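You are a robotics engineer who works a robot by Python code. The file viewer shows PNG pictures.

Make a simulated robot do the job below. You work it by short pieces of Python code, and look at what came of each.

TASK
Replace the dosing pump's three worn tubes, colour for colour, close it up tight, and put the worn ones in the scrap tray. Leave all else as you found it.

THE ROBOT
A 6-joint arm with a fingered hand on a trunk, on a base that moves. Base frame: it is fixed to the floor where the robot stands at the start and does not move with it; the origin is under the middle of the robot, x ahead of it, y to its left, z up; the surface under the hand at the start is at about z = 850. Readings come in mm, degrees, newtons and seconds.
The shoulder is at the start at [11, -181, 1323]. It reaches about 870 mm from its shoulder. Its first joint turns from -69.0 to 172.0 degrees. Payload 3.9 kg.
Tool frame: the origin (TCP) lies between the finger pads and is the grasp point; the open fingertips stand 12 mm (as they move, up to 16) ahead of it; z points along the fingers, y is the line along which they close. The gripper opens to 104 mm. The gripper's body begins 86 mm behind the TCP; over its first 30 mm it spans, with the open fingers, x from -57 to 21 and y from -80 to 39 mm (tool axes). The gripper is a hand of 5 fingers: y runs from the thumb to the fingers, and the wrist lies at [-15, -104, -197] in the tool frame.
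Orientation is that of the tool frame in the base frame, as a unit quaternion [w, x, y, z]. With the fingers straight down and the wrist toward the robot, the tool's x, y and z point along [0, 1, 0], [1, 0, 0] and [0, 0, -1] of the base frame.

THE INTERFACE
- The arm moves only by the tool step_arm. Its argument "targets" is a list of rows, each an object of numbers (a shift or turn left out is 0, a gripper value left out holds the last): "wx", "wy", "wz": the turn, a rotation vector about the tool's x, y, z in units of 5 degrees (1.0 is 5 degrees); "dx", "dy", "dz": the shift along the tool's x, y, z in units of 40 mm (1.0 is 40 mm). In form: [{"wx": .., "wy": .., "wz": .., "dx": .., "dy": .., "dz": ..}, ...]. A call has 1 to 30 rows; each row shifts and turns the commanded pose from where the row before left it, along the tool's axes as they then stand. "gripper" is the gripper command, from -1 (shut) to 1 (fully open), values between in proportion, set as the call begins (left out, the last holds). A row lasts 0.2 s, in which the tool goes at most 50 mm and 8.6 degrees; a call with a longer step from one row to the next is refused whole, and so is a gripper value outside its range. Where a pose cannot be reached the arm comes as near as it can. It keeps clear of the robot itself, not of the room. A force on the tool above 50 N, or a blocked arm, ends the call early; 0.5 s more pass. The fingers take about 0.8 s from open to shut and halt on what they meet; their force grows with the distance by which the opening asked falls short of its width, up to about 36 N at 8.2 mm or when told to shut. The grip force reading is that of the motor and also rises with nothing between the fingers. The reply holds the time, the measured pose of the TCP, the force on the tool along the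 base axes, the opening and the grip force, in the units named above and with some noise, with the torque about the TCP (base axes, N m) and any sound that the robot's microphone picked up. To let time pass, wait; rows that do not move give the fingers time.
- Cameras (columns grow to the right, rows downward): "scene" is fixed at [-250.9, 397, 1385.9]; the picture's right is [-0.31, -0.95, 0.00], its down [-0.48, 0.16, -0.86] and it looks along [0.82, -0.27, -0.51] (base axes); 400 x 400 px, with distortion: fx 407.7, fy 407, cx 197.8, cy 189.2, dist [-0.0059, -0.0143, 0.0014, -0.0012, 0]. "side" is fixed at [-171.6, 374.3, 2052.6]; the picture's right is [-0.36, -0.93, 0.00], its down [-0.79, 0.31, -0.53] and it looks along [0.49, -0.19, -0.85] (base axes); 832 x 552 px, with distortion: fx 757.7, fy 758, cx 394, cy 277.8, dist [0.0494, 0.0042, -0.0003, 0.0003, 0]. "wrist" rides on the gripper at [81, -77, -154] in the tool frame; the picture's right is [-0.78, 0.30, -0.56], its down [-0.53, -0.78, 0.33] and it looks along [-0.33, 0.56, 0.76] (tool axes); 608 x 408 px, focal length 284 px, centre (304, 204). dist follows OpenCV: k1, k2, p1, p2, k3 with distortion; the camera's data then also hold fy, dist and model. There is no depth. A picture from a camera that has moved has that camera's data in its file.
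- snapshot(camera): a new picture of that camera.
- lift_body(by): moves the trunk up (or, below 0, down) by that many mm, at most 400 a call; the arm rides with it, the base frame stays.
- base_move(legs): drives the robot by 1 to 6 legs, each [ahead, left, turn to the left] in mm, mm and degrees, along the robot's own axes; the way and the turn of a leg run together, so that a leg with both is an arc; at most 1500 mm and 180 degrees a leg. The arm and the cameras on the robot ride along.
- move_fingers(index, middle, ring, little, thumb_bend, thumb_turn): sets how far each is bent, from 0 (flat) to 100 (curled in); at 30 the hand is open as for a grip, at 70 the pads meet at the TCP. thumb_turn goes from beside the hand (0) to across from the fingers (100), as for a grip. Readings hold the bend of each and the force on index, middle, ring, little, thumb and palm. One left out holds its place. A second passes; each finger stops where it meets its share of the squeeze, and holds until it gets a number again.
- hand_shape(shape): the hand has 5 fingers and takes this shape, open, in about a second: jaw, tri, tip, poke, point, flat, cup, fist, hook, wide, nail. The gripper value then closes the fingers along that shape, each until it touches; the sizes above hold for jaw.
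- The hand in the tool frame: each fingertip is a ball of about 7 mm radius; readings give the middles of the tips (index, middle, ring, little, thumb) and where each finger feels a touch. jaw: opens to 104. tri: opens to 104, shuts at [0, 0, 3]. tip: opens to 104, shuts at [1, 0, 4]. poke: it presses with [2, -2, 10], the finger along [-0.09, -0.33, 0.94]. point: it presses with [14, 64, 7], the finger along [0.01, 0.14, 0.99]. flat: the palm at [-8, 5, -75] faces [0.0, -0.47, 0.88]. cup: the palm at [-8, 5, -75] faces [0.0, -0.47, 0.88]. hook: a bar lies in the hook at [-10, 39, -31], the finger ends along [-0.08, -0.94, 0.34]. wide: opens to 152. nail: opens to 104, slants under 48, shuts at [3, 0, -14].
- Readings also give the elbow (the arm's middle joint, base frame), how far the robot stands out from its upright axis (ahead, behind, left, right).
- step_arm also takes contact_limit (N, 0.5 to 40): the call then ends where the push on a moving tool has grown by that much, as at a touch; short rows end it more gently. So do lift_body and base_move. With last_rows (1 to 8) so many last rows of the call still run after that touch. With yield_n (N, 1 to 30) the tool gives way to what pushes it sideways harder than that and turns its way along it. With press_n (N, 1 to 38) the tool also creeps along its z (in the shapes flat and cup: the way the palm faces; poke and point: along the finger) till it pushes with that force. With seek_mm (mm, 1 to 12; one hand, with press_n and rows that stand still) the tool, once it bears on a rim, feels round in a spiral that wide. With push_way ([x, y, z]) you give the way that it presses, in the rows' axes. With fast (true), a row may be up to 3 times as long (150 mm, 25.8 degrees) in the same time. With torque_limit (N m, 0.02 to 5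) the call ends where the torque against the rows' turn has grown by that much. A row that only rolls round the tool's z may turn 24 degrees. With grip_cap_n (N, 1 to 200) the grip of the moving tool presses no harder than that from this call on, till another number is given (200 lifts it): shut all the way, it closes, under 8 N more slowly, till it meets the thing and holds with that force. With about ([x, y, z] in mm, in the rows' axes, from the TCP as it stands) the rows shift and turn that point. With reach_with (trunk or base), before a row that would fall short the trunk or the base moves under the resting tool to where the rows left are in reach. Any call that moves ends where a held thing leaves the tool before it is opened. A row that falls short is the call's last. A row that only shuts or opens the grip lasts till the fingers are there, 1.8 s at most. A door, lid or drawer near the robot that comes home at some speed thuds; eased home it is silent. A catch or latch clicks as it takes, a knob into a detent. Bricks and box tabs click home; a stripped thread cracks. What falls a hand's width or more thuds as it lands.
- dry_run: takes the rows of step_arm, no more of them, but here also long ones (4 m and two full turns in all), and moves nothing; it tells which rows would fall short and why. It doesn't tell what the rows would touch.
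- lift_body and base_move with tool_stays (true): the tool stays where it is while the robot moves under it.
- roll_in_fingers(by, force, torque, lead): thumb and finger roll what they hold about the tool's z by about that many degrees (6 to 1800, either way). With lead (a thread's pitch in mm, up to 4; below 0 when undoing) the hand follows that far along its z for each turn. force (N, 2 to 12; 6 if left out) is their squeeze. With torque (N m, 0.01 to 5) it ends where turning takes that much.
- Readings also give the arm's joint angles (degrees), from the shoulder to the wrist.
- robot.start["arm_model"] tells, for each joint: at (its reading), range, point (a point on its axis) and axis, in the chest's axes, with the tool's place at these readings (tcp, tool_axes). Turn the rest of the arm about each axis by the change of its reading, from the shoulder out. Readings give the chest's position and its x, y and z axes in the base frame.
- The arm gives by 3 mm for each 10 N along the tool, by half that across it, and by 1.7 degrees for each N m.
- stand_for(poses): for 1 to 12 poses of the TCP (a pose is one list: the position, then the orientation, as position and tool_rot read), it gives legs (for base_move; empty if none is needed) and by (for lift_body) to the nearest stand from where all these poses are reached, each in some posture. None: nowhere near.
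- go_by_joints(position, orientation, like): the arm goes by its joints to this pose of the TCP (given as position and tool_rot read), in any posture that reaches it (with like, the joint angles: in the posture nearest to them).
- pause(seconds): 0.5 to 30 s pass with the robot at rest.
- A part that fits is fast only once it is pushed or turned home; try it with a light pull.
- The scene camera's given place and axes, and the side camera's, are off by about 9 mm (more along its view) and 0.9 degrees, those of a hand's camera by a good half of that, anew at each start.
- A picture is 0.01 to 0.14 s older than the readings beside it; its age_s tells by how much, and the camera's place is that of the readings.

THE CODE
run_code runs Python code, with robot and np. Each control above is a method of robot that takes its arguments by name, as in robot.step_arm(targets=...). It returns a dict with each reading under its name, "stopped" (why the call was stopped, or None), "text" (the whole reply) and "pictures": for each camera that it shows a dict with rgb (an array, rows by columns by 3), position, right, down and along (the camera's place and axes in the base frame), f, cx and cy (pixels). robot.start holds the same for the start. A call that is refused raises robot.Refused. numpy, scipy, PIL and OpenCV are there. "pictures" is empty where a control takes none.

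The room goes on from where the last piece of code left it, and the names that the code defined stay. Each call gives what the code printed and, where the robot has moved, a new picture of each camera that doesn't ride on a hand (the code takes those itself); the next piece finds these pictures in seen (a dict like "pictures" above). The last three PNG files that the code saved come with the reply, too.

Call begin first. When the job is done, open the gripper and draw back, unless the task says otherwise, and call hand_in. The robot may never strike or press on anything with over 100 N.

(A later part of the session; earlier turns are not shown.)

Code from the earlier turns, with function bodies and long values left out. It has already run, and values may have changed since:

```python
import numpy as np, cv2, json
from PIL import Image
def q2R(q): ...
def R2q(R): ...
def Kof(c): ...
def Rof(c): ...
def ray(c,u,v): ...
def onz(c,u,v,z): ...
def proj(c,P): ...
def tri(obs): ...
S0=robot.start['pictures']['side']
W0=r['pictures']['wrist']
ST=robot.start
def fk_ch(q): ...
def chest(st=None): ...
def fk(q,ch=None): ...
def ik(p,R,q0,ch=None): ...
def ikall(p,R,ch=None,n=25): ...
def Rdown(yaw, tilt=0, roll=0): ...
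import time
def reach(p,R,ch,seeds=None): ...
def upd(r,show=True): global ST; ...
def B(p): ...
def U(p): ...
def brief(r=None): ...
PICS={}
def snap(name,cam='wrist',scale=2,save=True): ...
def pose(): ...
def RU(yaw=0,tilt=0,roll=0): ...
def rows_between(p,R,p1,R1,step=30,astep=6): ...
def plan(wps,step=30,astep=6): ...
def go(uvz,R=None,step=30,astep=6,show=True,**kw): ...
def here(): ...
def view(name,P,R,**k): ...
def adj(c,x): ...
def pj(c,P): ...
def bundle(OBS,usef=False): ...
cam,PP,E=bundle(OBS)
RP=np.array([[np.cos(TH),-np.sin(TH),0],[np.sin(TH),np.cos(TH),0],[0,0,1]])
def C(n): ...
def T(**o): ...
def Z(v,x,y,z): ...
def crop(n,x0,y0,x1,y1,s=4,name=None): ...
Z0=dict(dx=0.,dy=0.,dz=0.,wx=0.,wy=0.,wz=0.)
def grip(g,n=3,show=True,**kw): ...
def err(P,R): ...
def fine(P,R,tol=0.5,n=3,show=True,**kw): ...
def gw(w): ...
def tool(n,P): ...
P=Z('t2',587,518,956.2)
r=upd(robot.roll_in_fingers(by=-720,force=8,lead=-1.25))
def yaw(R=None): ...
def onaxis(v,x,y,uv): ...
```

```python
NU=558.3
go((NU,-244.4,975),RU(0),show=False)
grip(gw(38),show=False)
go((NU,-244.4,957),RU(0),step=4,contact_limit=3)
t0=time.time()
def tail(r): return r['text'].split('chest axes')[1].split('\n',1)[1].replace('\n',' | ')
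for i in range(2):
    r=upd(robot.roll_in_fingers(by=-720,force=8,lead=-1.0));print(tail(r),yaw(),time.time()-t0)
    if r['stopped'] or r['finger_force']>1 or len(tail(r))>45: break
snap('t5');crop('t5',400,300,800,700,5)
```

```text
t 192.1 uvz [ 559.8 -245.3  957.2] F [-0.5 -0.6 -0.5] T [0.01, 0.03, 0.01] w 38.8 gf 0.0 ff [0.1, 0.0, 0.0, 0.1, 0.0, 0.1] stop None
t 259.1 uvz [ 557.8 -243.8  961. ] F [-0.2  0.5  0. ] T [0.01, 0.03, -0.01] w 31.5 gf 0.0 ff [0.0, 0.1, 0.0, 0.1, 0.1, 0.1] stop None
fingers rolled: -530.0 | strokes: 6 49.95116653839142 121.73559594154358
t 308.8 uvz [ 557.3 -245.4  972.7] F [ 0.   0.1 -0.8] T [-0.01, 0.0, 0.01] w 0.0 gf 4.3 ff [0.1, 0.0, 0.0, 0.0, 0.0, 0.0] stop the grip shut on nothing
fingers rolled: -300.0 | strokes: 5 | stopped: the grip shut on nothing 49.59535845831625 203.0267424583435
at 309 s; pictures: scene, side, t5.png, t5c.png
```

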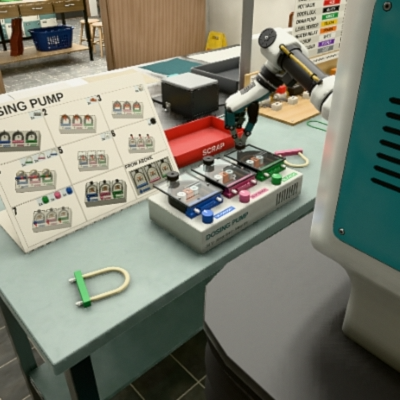

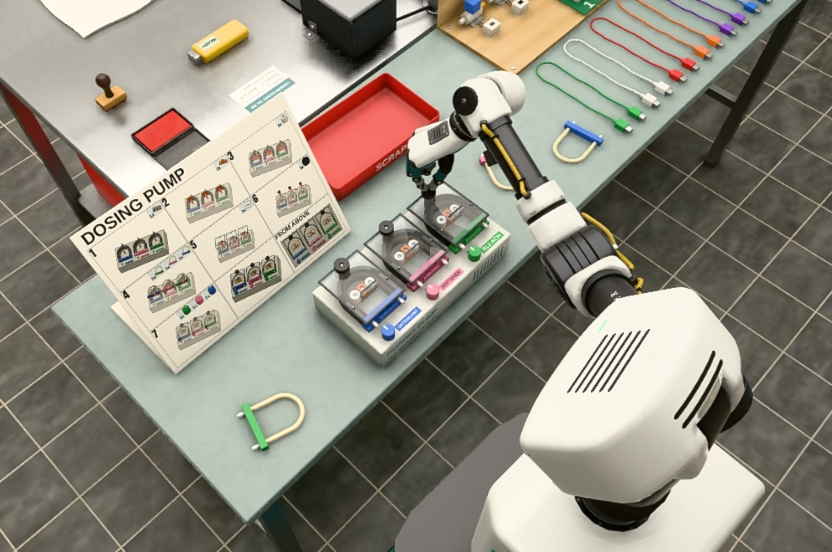

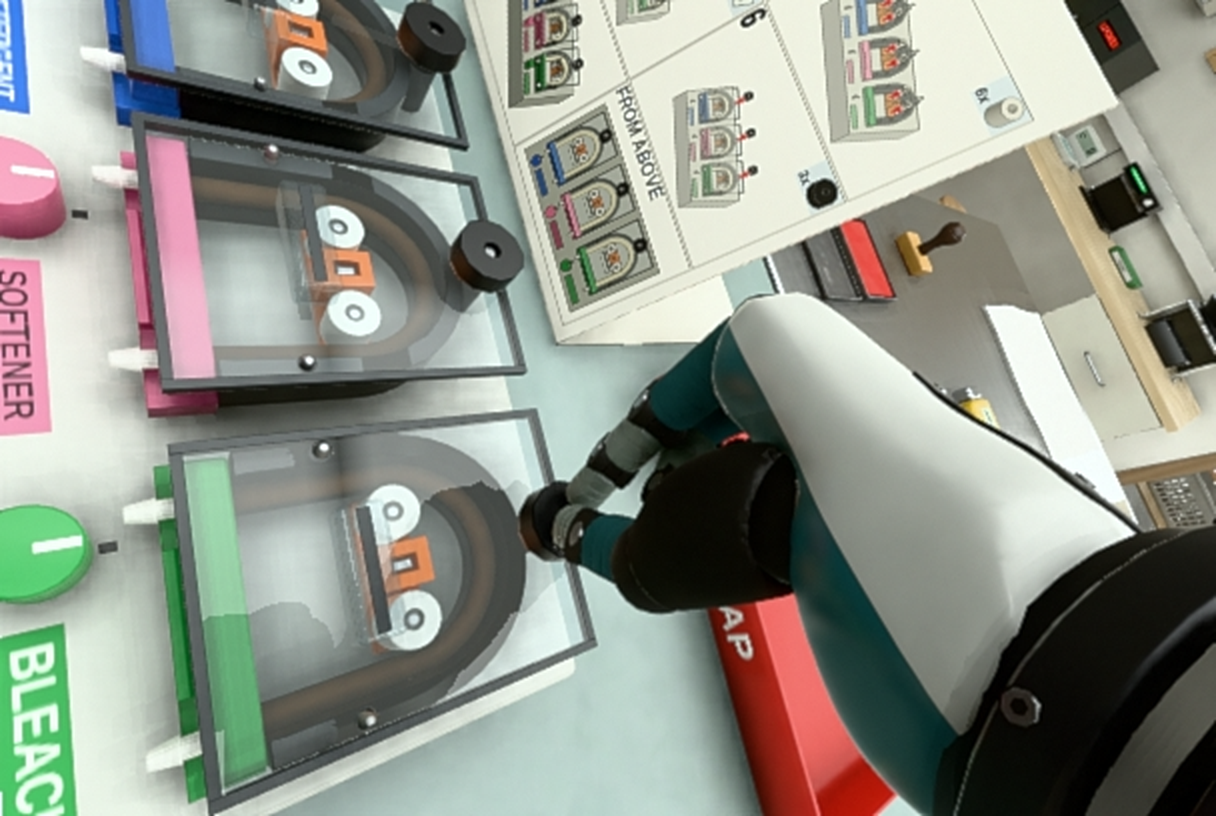

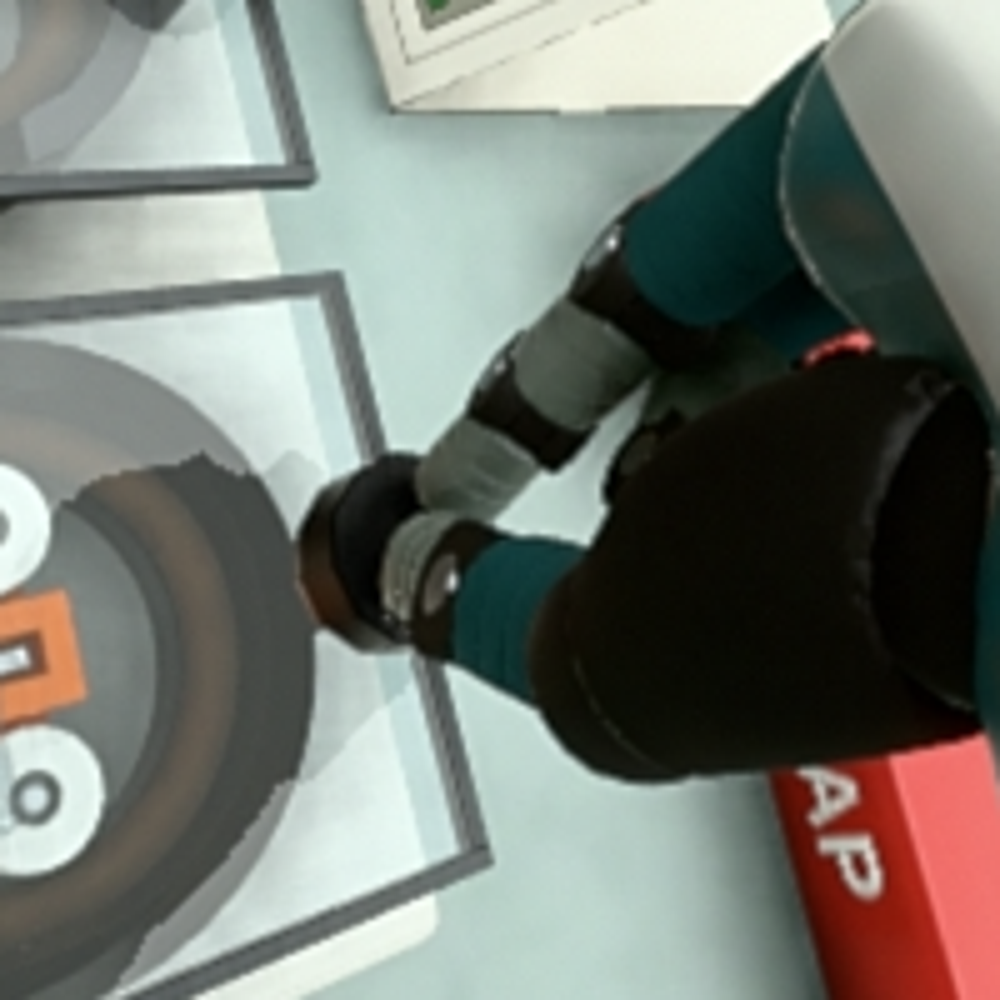

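```python
go((NU,-244.4,982),RU(yaw()),show=False)
go((NU,-244.4,982),RU(0),show=False)
grip(-1,grip_cap_n=5,show=False)
go((NU,-244.4,963),RU(0),step=0.7,contact_limit=1.5)
go((NU,-244.4,985),RU(0),show=False)
grip(gw(40),show=False)
go((530,-290,990),RU(0,15),show=False);upd(robot.pause(seconds=0.5))
snap('t6');crop('t6',300,200,700,600,5)
```

```text
t 317.1 uvz [ 559.9 -244.7  970.9] F [ 0.5 -0.1 -0.1] T [-0.02, -0.0, 0.04] w 0.0 gf 5.5 ff [0.1, 0.0, 0.0, 0.0, 0.0, 0.0] stop stopped in row 21: the force on the tool changed by as much as was asked; the commanded pose now lies on the row's line, as far along as the tool got
t 321.6 uvz [ 530.7 -290.2  991.1] F [0.1 0.5 0.6] T [-0.04, -0.0, 0.0] w 40.8 gf 0.0 ff [0.0, 0.0, 0.1, 0.1, 0.0, 0.0] stop None
at 322 s; pictures: scene, side, t6.png, t6c.png
```

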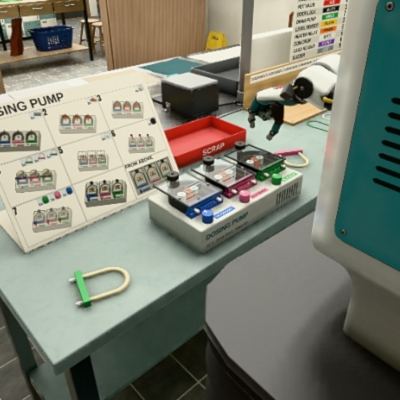

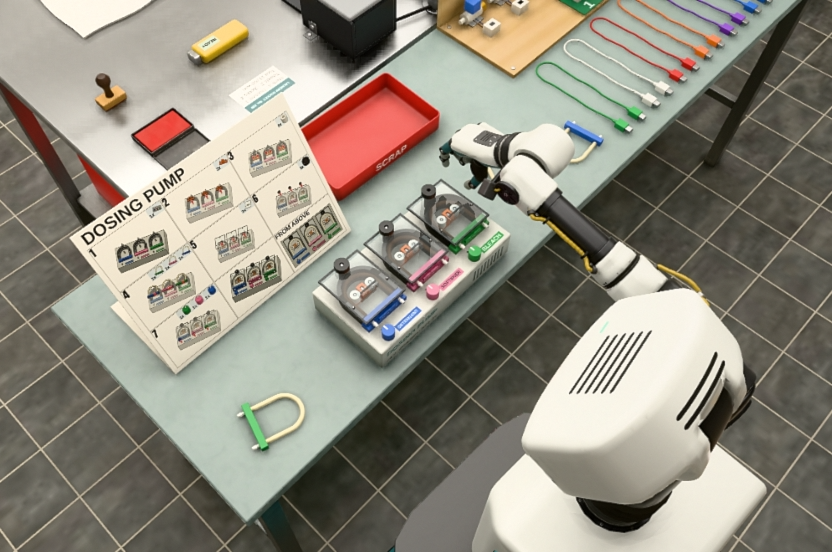

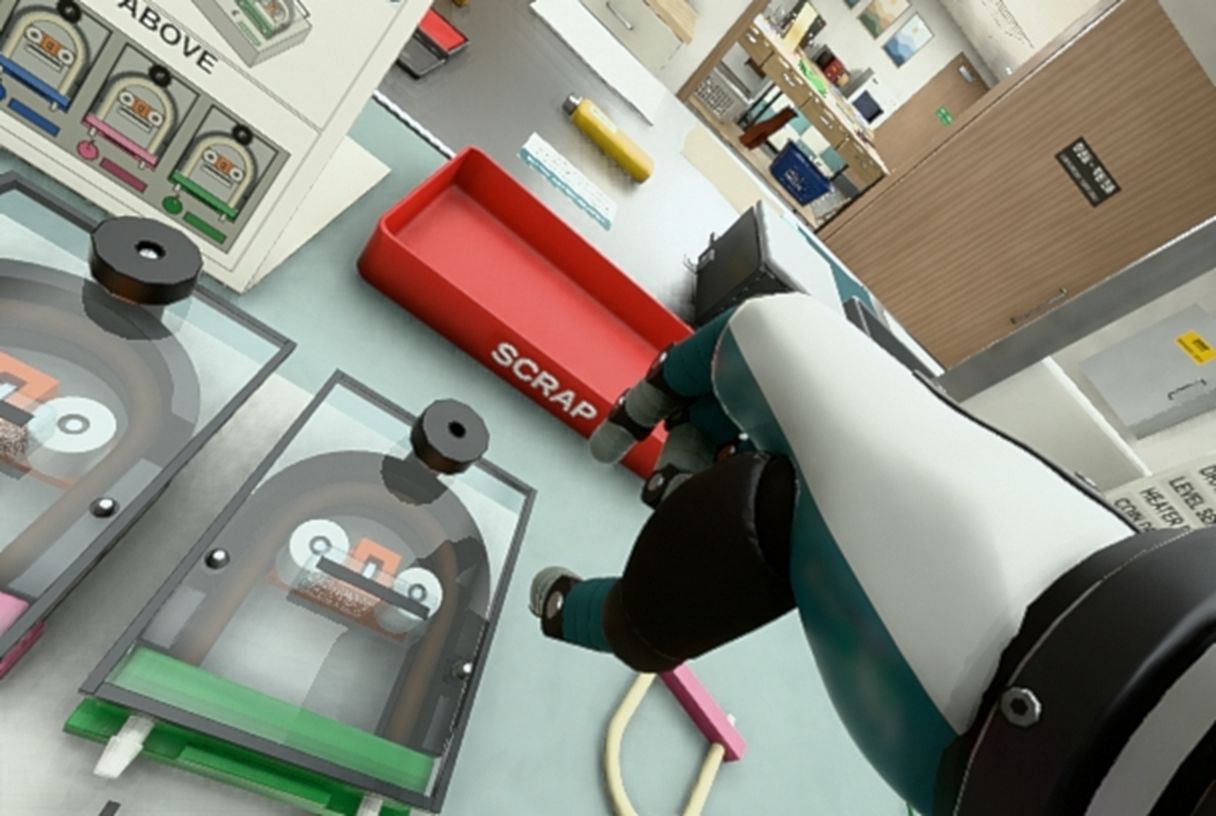

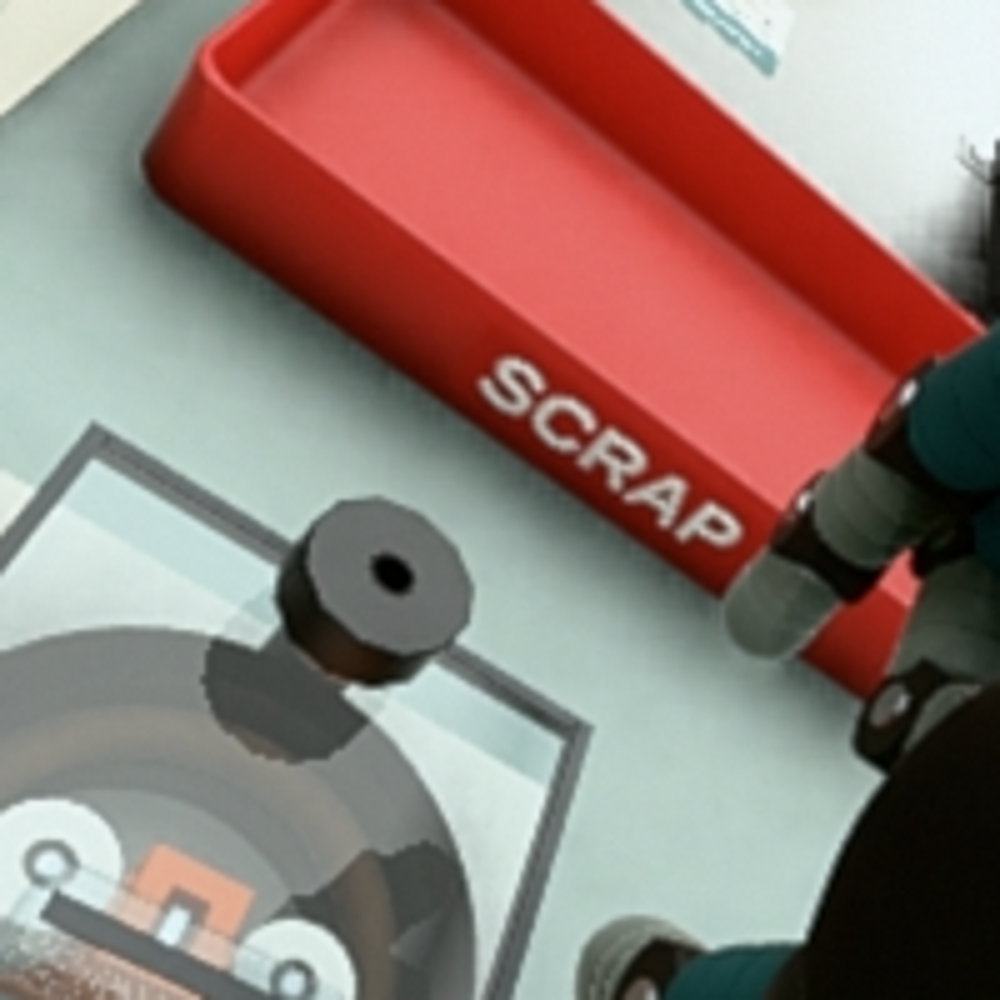

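```python
def Fm(r=None):
    r=r or ST;return U(r.get('mean force',r['force']))
def rollrows(deg,dz=0,per=20):   # deg>0: counter-clockwise from above; dz>0: up
    n=int(np.ceil(abs(deg)/per));return [dict(wz=-deg/n/5) for i in range(n)]
def mv(rows,**kw): return upd(robot.step_arm(targets=rows,**kw),False)
def undo_stroke(uv,ztop,y0=-55,y1=55,cap=16,pull=True):
    # fingers are open around the nut
    d=y0-yaw()
    if abs(d)>3: mv(rollrows(d))
    go((uv[0],uv[1],ztop-1.0),RU(y0),show=False)
    p0=here()
    grip(-1,grip_cap_n=cap,n=1,show=False)
    w=ST['gripper_width'];tips=ST['fingertips'];ff=ST['finger forces']
    if not 21<w<29: print('bad width',w);return 'bad'
    r=mv(rollrows(y1-y0,per=14)+[dict(Z0)]*2,contact_limit=15)
    F0=Fm();T0=ST['torque'][2];p1=here();out='on'
    if r['stopped']: print(r['stopped'])
    F1=F0
    if pull:
        mv([dict(dz=-1/40)]*2+[dict(Z0)]*3);F1=Fm()
        if F1[2]-F0[2]>-1.2 and F1[2]>-1.5: out='free'
    print('p0',p0,'w',w,ff[0],ff[4],'yc',round((tips[0][1]+tips[4][1])/2,1),'p1',p1,'F0',F0,'Tz',T0,'F1',F1,'z',here()[2].round(1),out)
    if out=='on':
        if pull: mv([dict(dz=2/40)])
        grip(gw(36),n=1,show=False)
    return out
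t0=time.time()
go((NU,-244.4,985),RU(0),show=False)
go((NU,-244.4,959),RU(0),step=5,contact_limit=3)
zt=960.0
for i in range(4):
    o=undo_stroke((NU,-244.4),zt);zt+=0.28
    if o!='on':break
print(time.time()-t0,ST['time'])
```

```text
t 324.8 uvz [ 558.1 -243.9  959.3] F [0.1 0.4 0.2] T [-0.01, -0.0, 0.01] w 40.8 gf 0.0 ff [0.0, 0.1, 0.0, 0.0, 0.1, 0.1] stop None
p0 [ 557.  -244.   959.3] w 21.2 8.1 6.2 yc -0.5 p1 [ 557.5 -243.9  957.9] F0 [-0.8 -2.3  0.7] Tz 0.0 F1 [-1.9 -1.5 -0.1] z 957.6 free
18.467861890792847 331.6
at 332 s; pictures: scene, side
```

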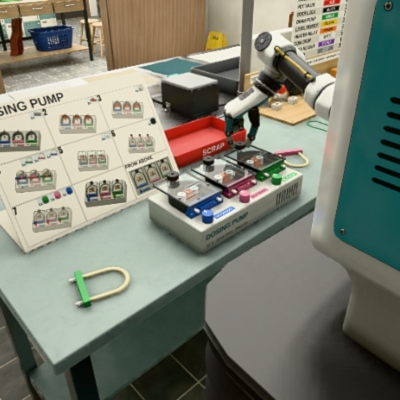

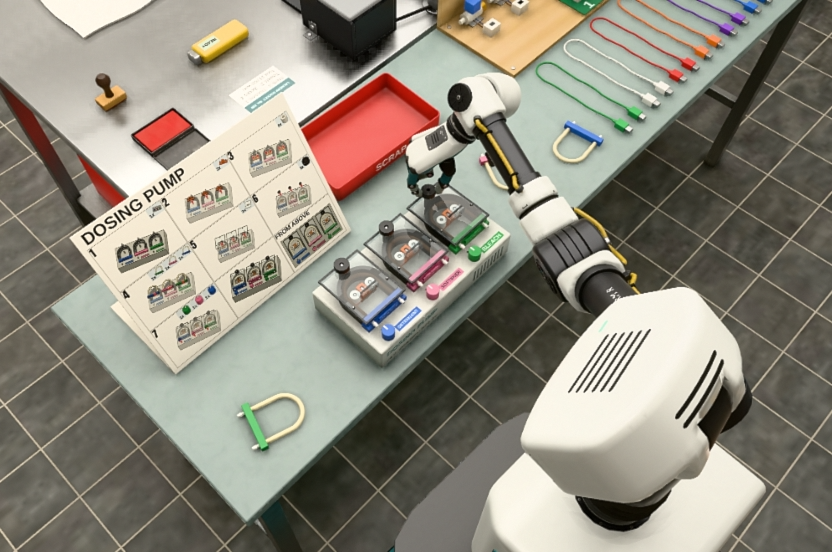

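```python
snap('t7');crop('t7',400,300,800,700,5)
print(ST['text'])
for i in range(6):
    mv([dict(dz=-1/40)]+[dict(Z0)]*3);print(here(),Fm(),ST['gripper_width'],ST['finger forces'],ST.get('touch'))
    if Fm()[2]<-3: break
snap('t8');crop('t8',400,300,800,700,5)
```

```text
time: 331.6
position: [609.3, 8.2, 957.6]
tool_rot: [-0.003, 0.089, 0.996, -0.001]
force: [-1.4, -2.4, -0.5]
mean force: [-1.13, -2.17, -0.11]
torque: [-0.03, 0.01, -0.01]
gripper_width: 20.3
finger_force: 16.2
shape: tip
bend: [62.0, 100.0, 100.0, 100.0, 61.0, 100.0]
finger forces: [13.5, 0.1, 0.0, 0.0, 16.0, 0.0]
fingertips: [[-0.7, 16.2, 3.8], [-7.9, -2.2, -56.9], [-25.1, -3.8, -65.1], [-37.4, -5.5, -70.5], [1.6, -19.0, 2.1]]
touch: [[-0.4, 12.1, 3.6], -, -, -, [2.6, -14.2, 2.5]]
joint angles: [44.6, 27.3, 0.0, 59.8, 54.6, -92.6, -65.3]
elbow: [290.8, -75.7, 1135.6]
joints allow a turn about the tool's z of: [180.0, -20.0]
trunk travel left (down, up): [-425.0, 32.0]
robot x, y, heading: [-56.0, 141.8, 22.4]
stands out: [632.0, 307.0, 292.0, 523.0]
chest position: [-82.3, 124.6, 1322.8]
chest axes: [[0.925, 0.3799, -0.0047], [-0.3799, 0.925, 0.0037], [0.0057, -0.0016, 1.0]]
[ 557.9 -244.8  960.4] [-1.7 -1.3 -0.5] 21.0 [10.9, 0.0, 0.0, 0.1, 11.6, 0.0] [[0.1, 12.1, 4.4], None, None, None, [0.0, -14.0, 2.5]]
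[ 558.  -245.2  960.5] [-0.9 -0.  -0.4] 22.3 [7.2, 0.1, 0.1, 0.0, 7.6, 0.0] [[0.5, 13.4, 3.7], None, None, None, [1.7, -13.7, 2.7]]
[ 556.8 -243.7  962.9] [-0.3 -0.6 -0.3] 22.6 [7.1, 0.1, 0.0, 0.0, 7.6, 0.0] [[-0.8, 13.1, 3.4], None, None, None, [0.9, -14.2, 3.3]]
[ 556.8 -244.5  964. ] [ 0.  -0.2 -0.4] 21.4 [6.8, 0.0, 0.0, 0.1, 7.0, 0.1] [[-0.2, 12.5, 3.7], None, None, None, [0.9, -13.9, 2.5]]
[ 557.3 -243.7  965.6] [-0.1 -0.1 -0. ] 21.4 [7.0, 0.0, 0.1, 0.0, 7.0, 0.1] [[-0.3, 12.0, 4.1], None, None, None, [1.5, -14.3, 2.8]]
[ 556.5 -244.2  965.3] [-0.  -0.1 -0.4] 19.0 [6.2, 0.0, 0.0, 0.1, 6.6, 0.1] [[0.0, 12.7, 3.4], None, None, None, [2.4, -13.0, 3.2]]
at 338 s; pictures: scene, side, t7c.png, t8.png, t8c.png
```

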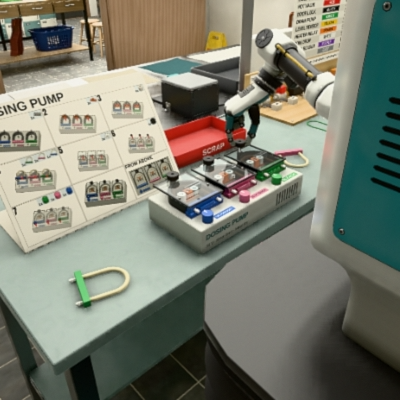

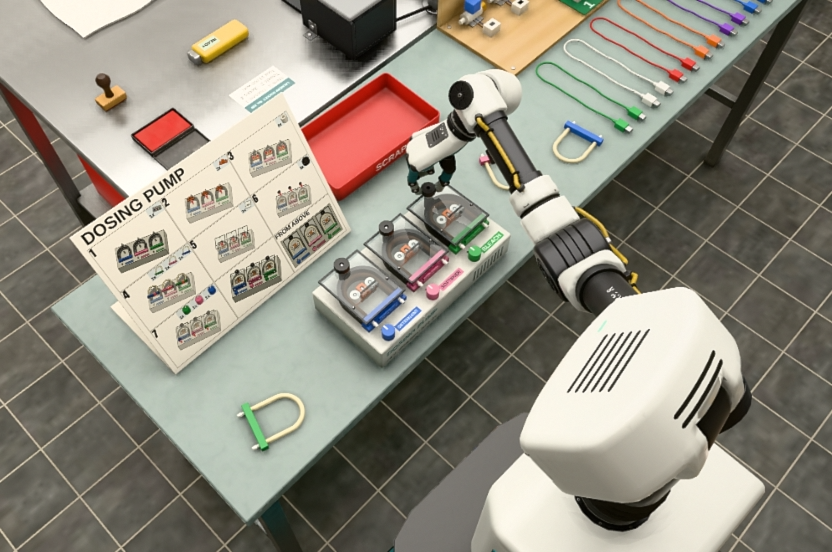

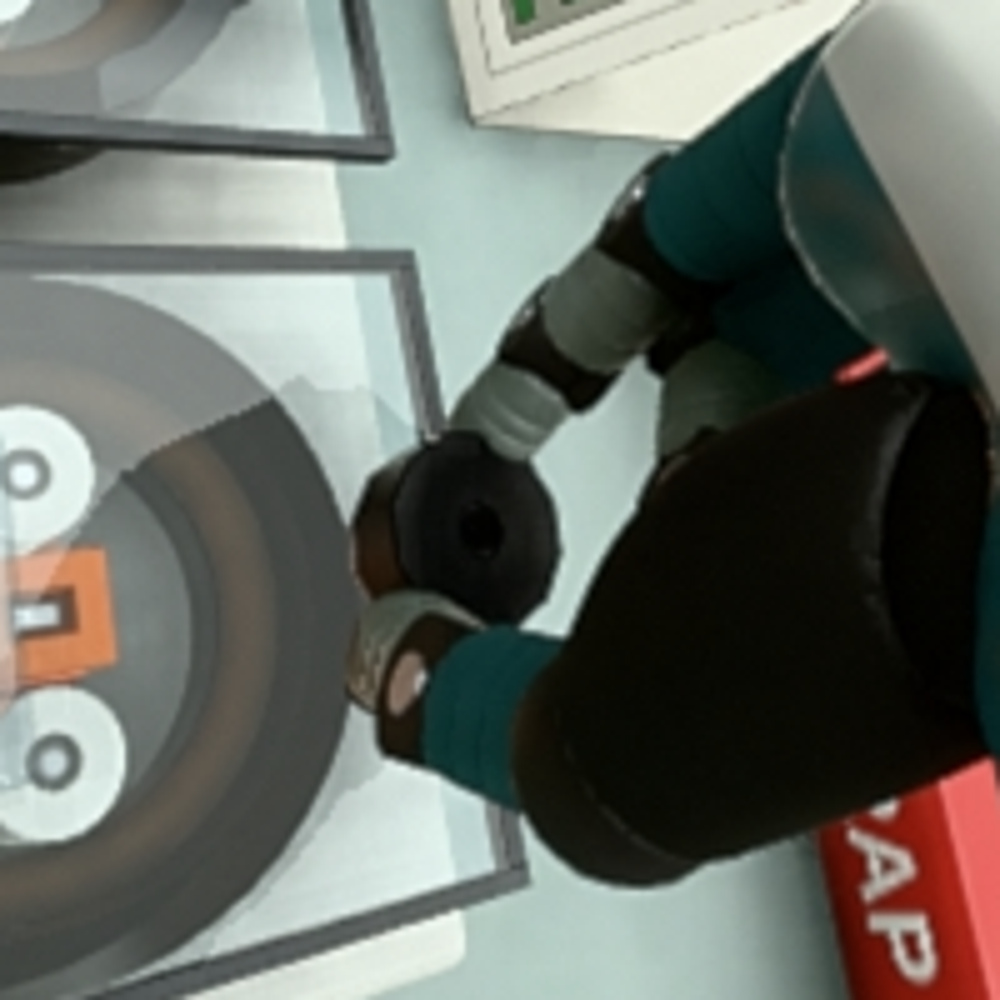

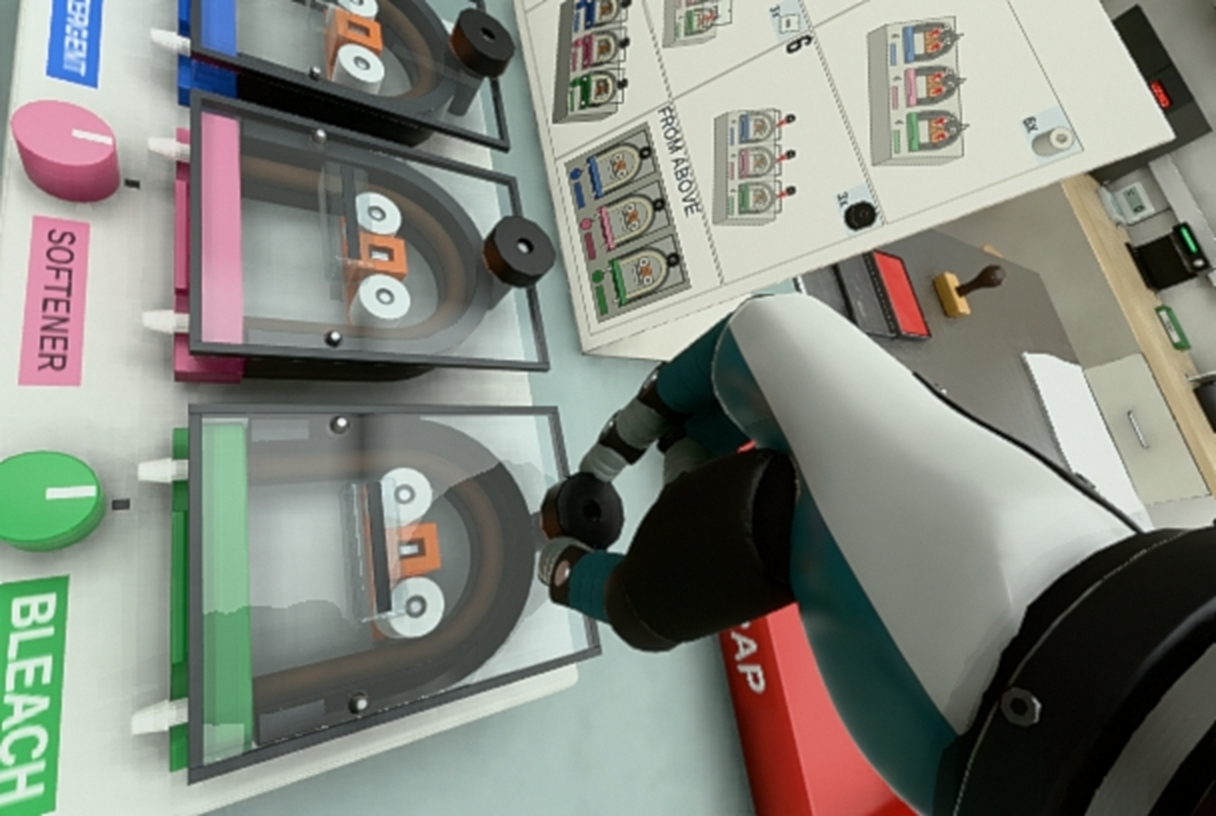

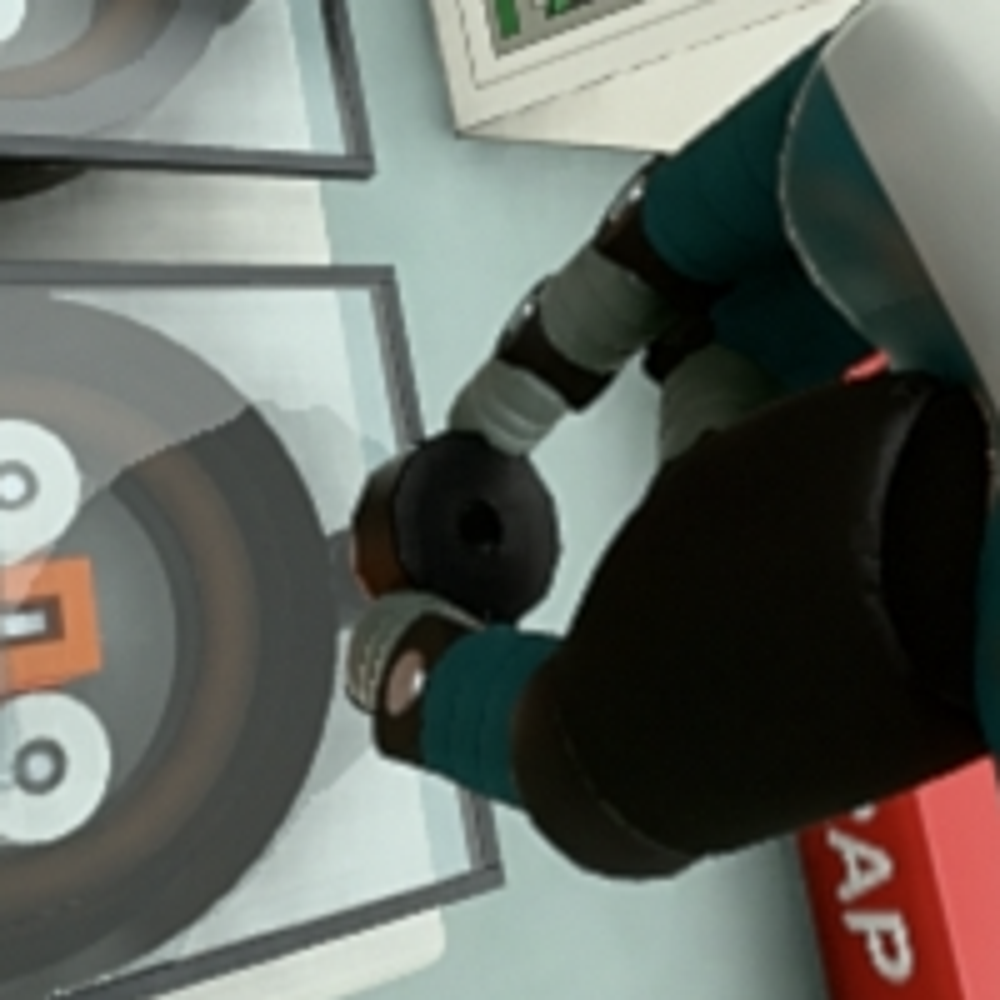

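```python
print(Z('t7',592,512,960.3),tool('t7',Z('t7',592,512,960.3)))
p=here();go((p[0],p[1],985),None,step=3,contact_limit=4)
go((p[0],p[1],1000),RU(0))
snap('t9');crop('t9',300,300,800,750,4)
PICS['W0']=dict(W0);print('start view check',pj(C('W0'),PP['ng']),pj(C('W0'),PP['np']))
# orthophoto of the table from several views
def ortho(c,z,u0,u1,v0,v1,s=1.0):
    us=np.arange(u1,u0,-1/s);vs=np.arange(v1,v0,-1/s)
    G=np.stack(np.meshgrid(us,vs,indexing='ij'),-1).reshape(-1,2);P=np.c_[G,np.full(len(G),z)]@RP.T
    X=(P-c['position'])@Rof(c).T;xy=X[:,:2]/X[:,2:]
    if 'dist' in c:
        k=c['dist'];r2=(xy**2).sum(1,keepdims=True);xy=xy*(1+k[0]*r2+k[1]*r2**2)
    px=xy*[c['f'],c.get('fy',c['f'])]+[c['cx']-.5,c['cy']-.5];px[X[:,2]<0]=-10
    m=px.reshape(len(us),len(vs),2).astype(np.float32)
    return cv2.remap(c['rgb'],m[...,0],m[...,1],cv2.INTER_CUBIC)
def gridded(im,u0,u1,v0,v1,s,g):
    im=np.ascontiguousarray(im);ov=im.copy()
    for u in np.arange(np.ceil(u0/g)*g,u1,g):
        y=int(round((u1-u)*s));cv2.line(ov,(0,y),(im.shape[1],y),(255,255,0),1)
    for v in np.arange(np.ceil(v0/g)*g,v1,g):
        x=int(round((v1-v)*s));cv2.line(ov,(x,0),(x,im.shape[0]),(255,255,0),1)
    im=cv2.addWeighted(ov,.45,im,.55,0)
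    for u in np.arange(np.ceil(u0/g)*g,u1,g): cv2.putText(im,'%d'%u,(2,int(round((u1-u)*s))-2),0,.4,(255,0,0),1)
    for v in np.arange(np.ceil(v0/g)*g,v1,g): cv2.putText(im,'%d'%v,(int(round((v1-v)*s))+2,12),0,.4,(255,0,0),1)
    return im
def orth(c,z,u0,u1,v0,v1,s,g,name):
    Image.fromarray(gridded(ortho(c,z,u0,u1,v0,v1,s),u0,u1,v0,v1,s,g)).save(name+'.png')
orth(seen['side'] if False else S0,850,300,950,-800,450,1.1,50,'o1')
orth(C('v7'),850,300,950,-800,-100,1.4,50,'o2')
```

```text
[ 559.9 -243.6  960.3] [-0.7  2.8 -2.7]
t 339.4 uvz [ 557.8 -244.6  986.8] F [ 0.9 -0.5  0.1] T [0.0, 0.01, -0.03] w 19.4 gf 7.5 ff [6.6, 0.0, 0.0, 0.0, 6.5, 0.0] stop None
t 341.8 uvz [ 557.  -243.1  999.5] F [0.1 0.3 0.1] T [0.01, -0.04, -0.01] w 19.2 gf 7.4 ff [6.5, 0.0, 0.1, 0.1, 6.5, 0.0] stop None
start view check [[142.1  99.6]] [[ 0.3 52.5]]
at 342 s; pictures: scene, side, t9c.png, o1.png, o2.png
```

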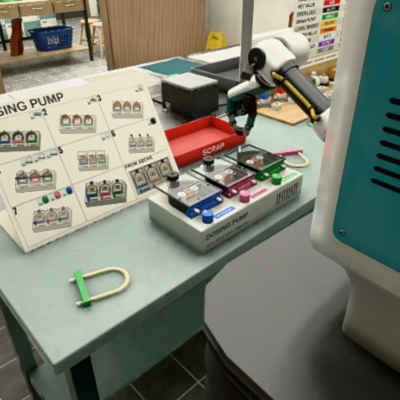

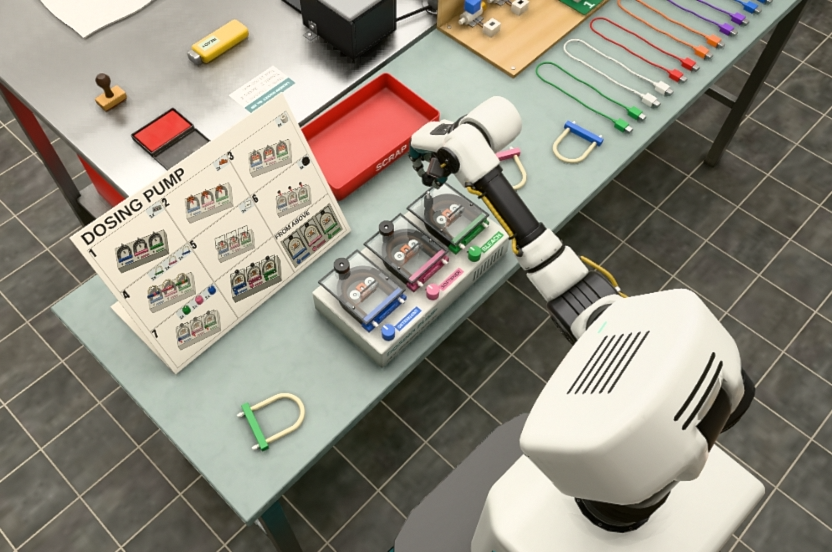

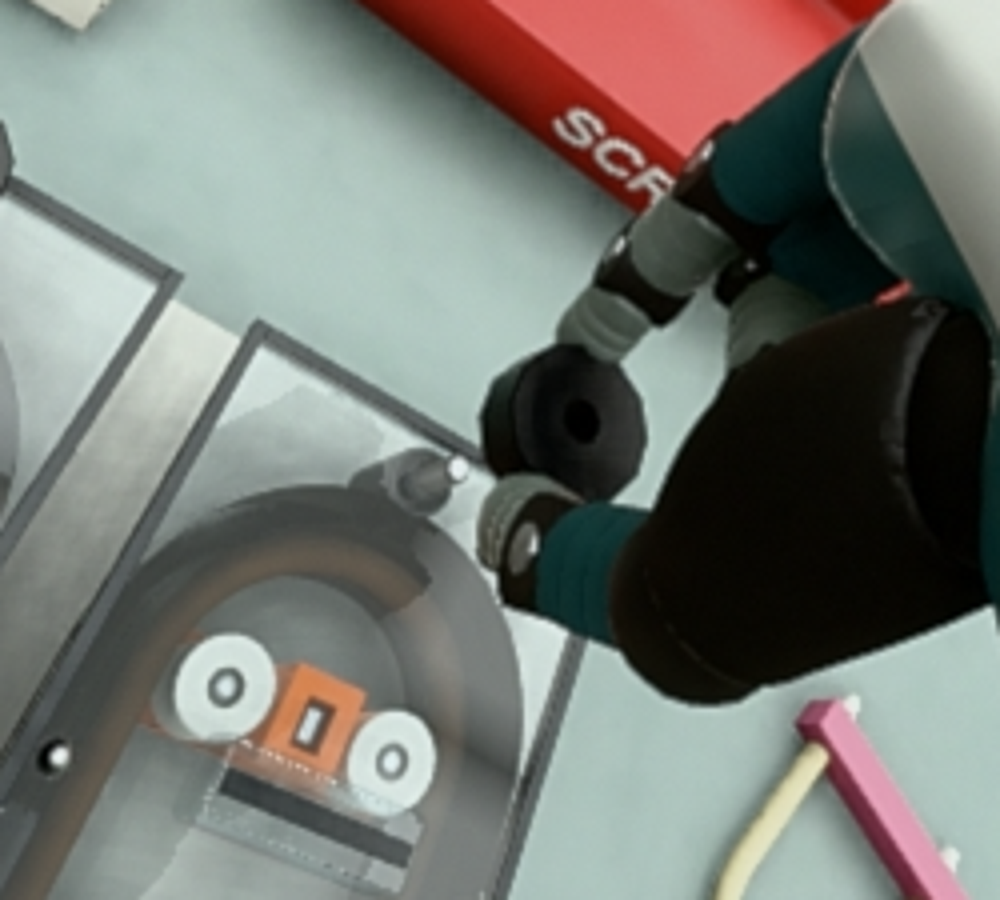

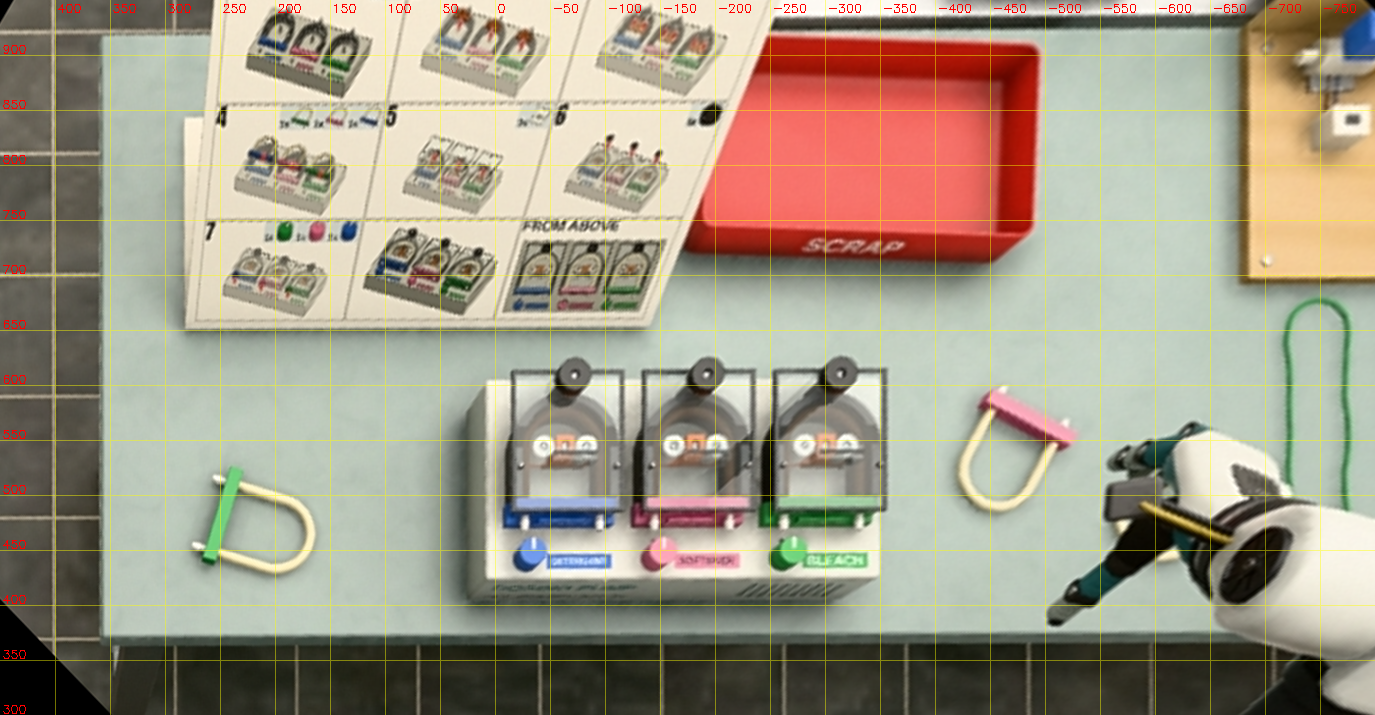

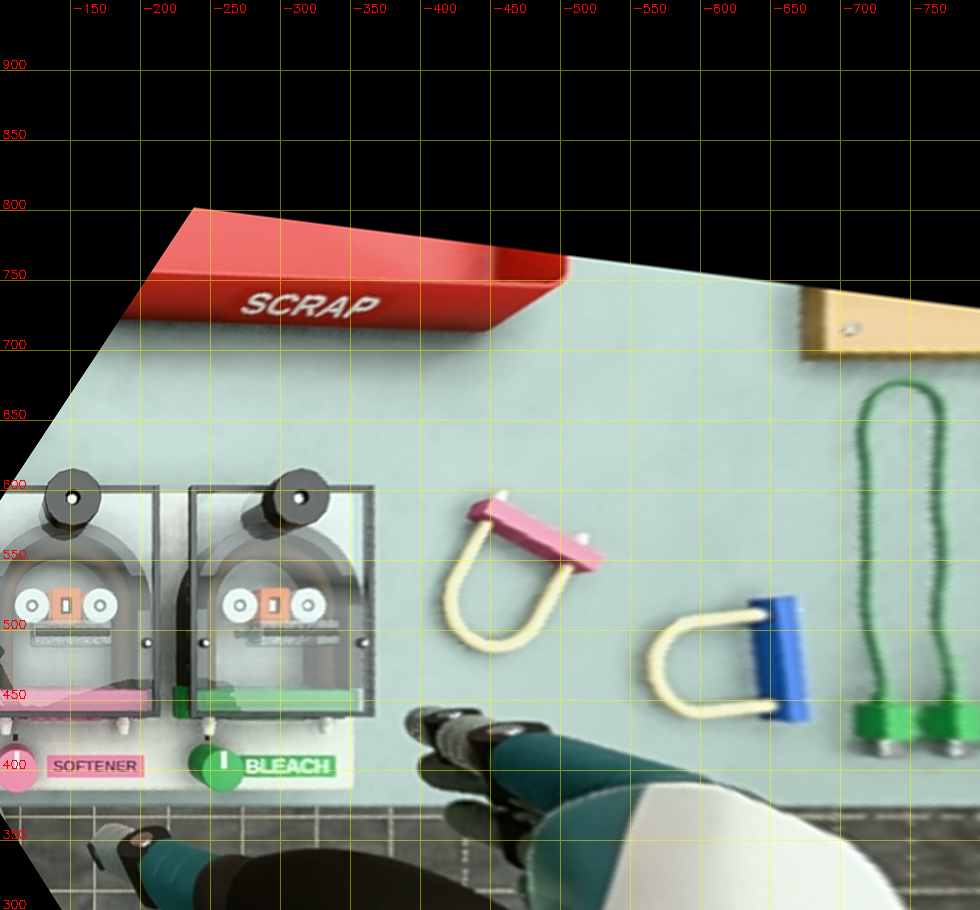

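```python
def dry(wps):
    t=robot.dry_run(targets=plan(wps,step=400,astep=90))['text'];return t.split('\nfingertips')[0]
print(U([*ST['robot x, y, heading'][:2],0]))
NP=dict(g=(415,-365),p=(470,-365),b=(525,-365))
for k in NP: print(k,dry([((*NP[k],1000),RU(0)),((*NP[k],862),RU(0))]))
print(dry([((625,-360,1000),RU(0)),((625,-360,862),RU(0))]))
if dry([((*NP['g'],1000),RU(0)),((*NP['g'],862),RU(0))]).startswith('every'):
    go((*NP['g'],1000),RU(0),step=20)
    go((*NP['g'],878),RU(0),step=15,contact_limit=4)
    go((*NP['g'],858),RU(0),step=0.8,contact_limit=1.5)
    upd(robot.pause(seconds=0.5));print(Fm(),ST.get('touch'))
    snap('t10');crop('t10',300,300,800,750,4)
```

```text
[  7.9 152.3   0. ]
g would fall short: row 1 (row 1: the arm can't take that pose from this posture; short by 12.0 mm and 0.0 degrees; another posture of the arm reaches the last pose; with reach_with the robot looks for a place from which the rows are in reach)
p every row is in reach
b every row is in reach
would fall short: row 2 (row 2: the arm is stretched; short by 76.0 mm and 0.0 degrees; the last pose is in reach with the trunk moved by -200.0 mm; with reach_with the robot looks for a place from which the rows are in reach)
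at 342 s; pictures: scene, side
```

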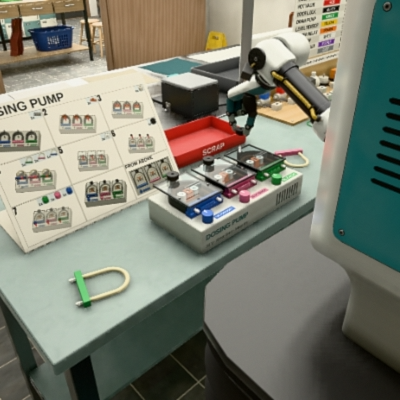

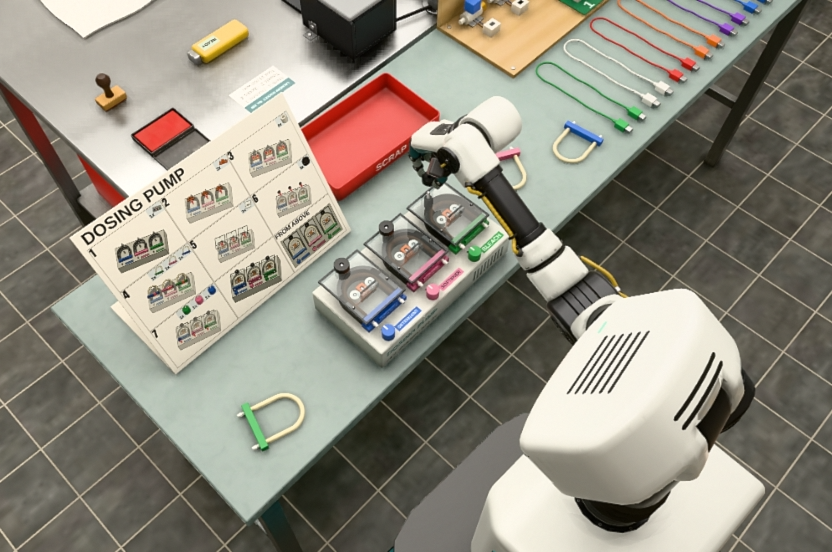

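```python
NP=dict(g=(520,-360),p=(462,-360))
go((*NP['g'],1000),RU(0),step=20)
go((*NP['g'],878),RU(0),step=15,contact_limit=4)
go((*NP['g'],858),RU(0),step=0.8,contact_limit=1.5)
upd(robot.pause(seconds=0.5));print(Fm(),ST.get('touch'))
snap('t10');crop('t10',300,300,800,750,4)
```

```text
t 343.8 uvz [ 518.8 -360.7  998.5] F [0.4 1.2 0.7] T [0.02, -0.01, 0.0] w 19.2 gf 6.9 ff [6.5, 0.0, 0.0, 0.0, 6.5, 0.0] stop None
t 349.0 uvz [ 519.9 -359.3  878.8] F [-1.4  0.4 -0.5] T [-0.02, -0.02, -0.01] w 19.2 gf 7.1 ff [6.3, 0.0, 0.1, 0.0, 6.3, 0.0] stop None
t 353.6 uvz [ 522.2 -360.7  863.6] F [-0.3  0.   0.7] T [-0.0, -0.03, 0.03] w 22.0 gf 8.0 ff [7.9, 0.1, 0.1, 0.0, 8.0, 0.1] stop stopped in row 20: the force on the tool changed by as much as was asked; the commanded pose now lies on the row's line, as far along as the tool got
t 354.1 uvz [ 520.5 -360.5  863.2] F [-0.4 -1.   0. ] T [0.02, -0.03, -0.01] w 22.2 gf 7.7 ff [7.0, 0.0, 0.0, 0.1, 7.0, 0.1] stop None
[-0.2 -0.4  0.1] [[-1.1, 13.0, 3.8], None, None, None, [0.6, -13.3, 3.1]]
at 354 s; pictures: scene, side, t10.png, t10c.png
```

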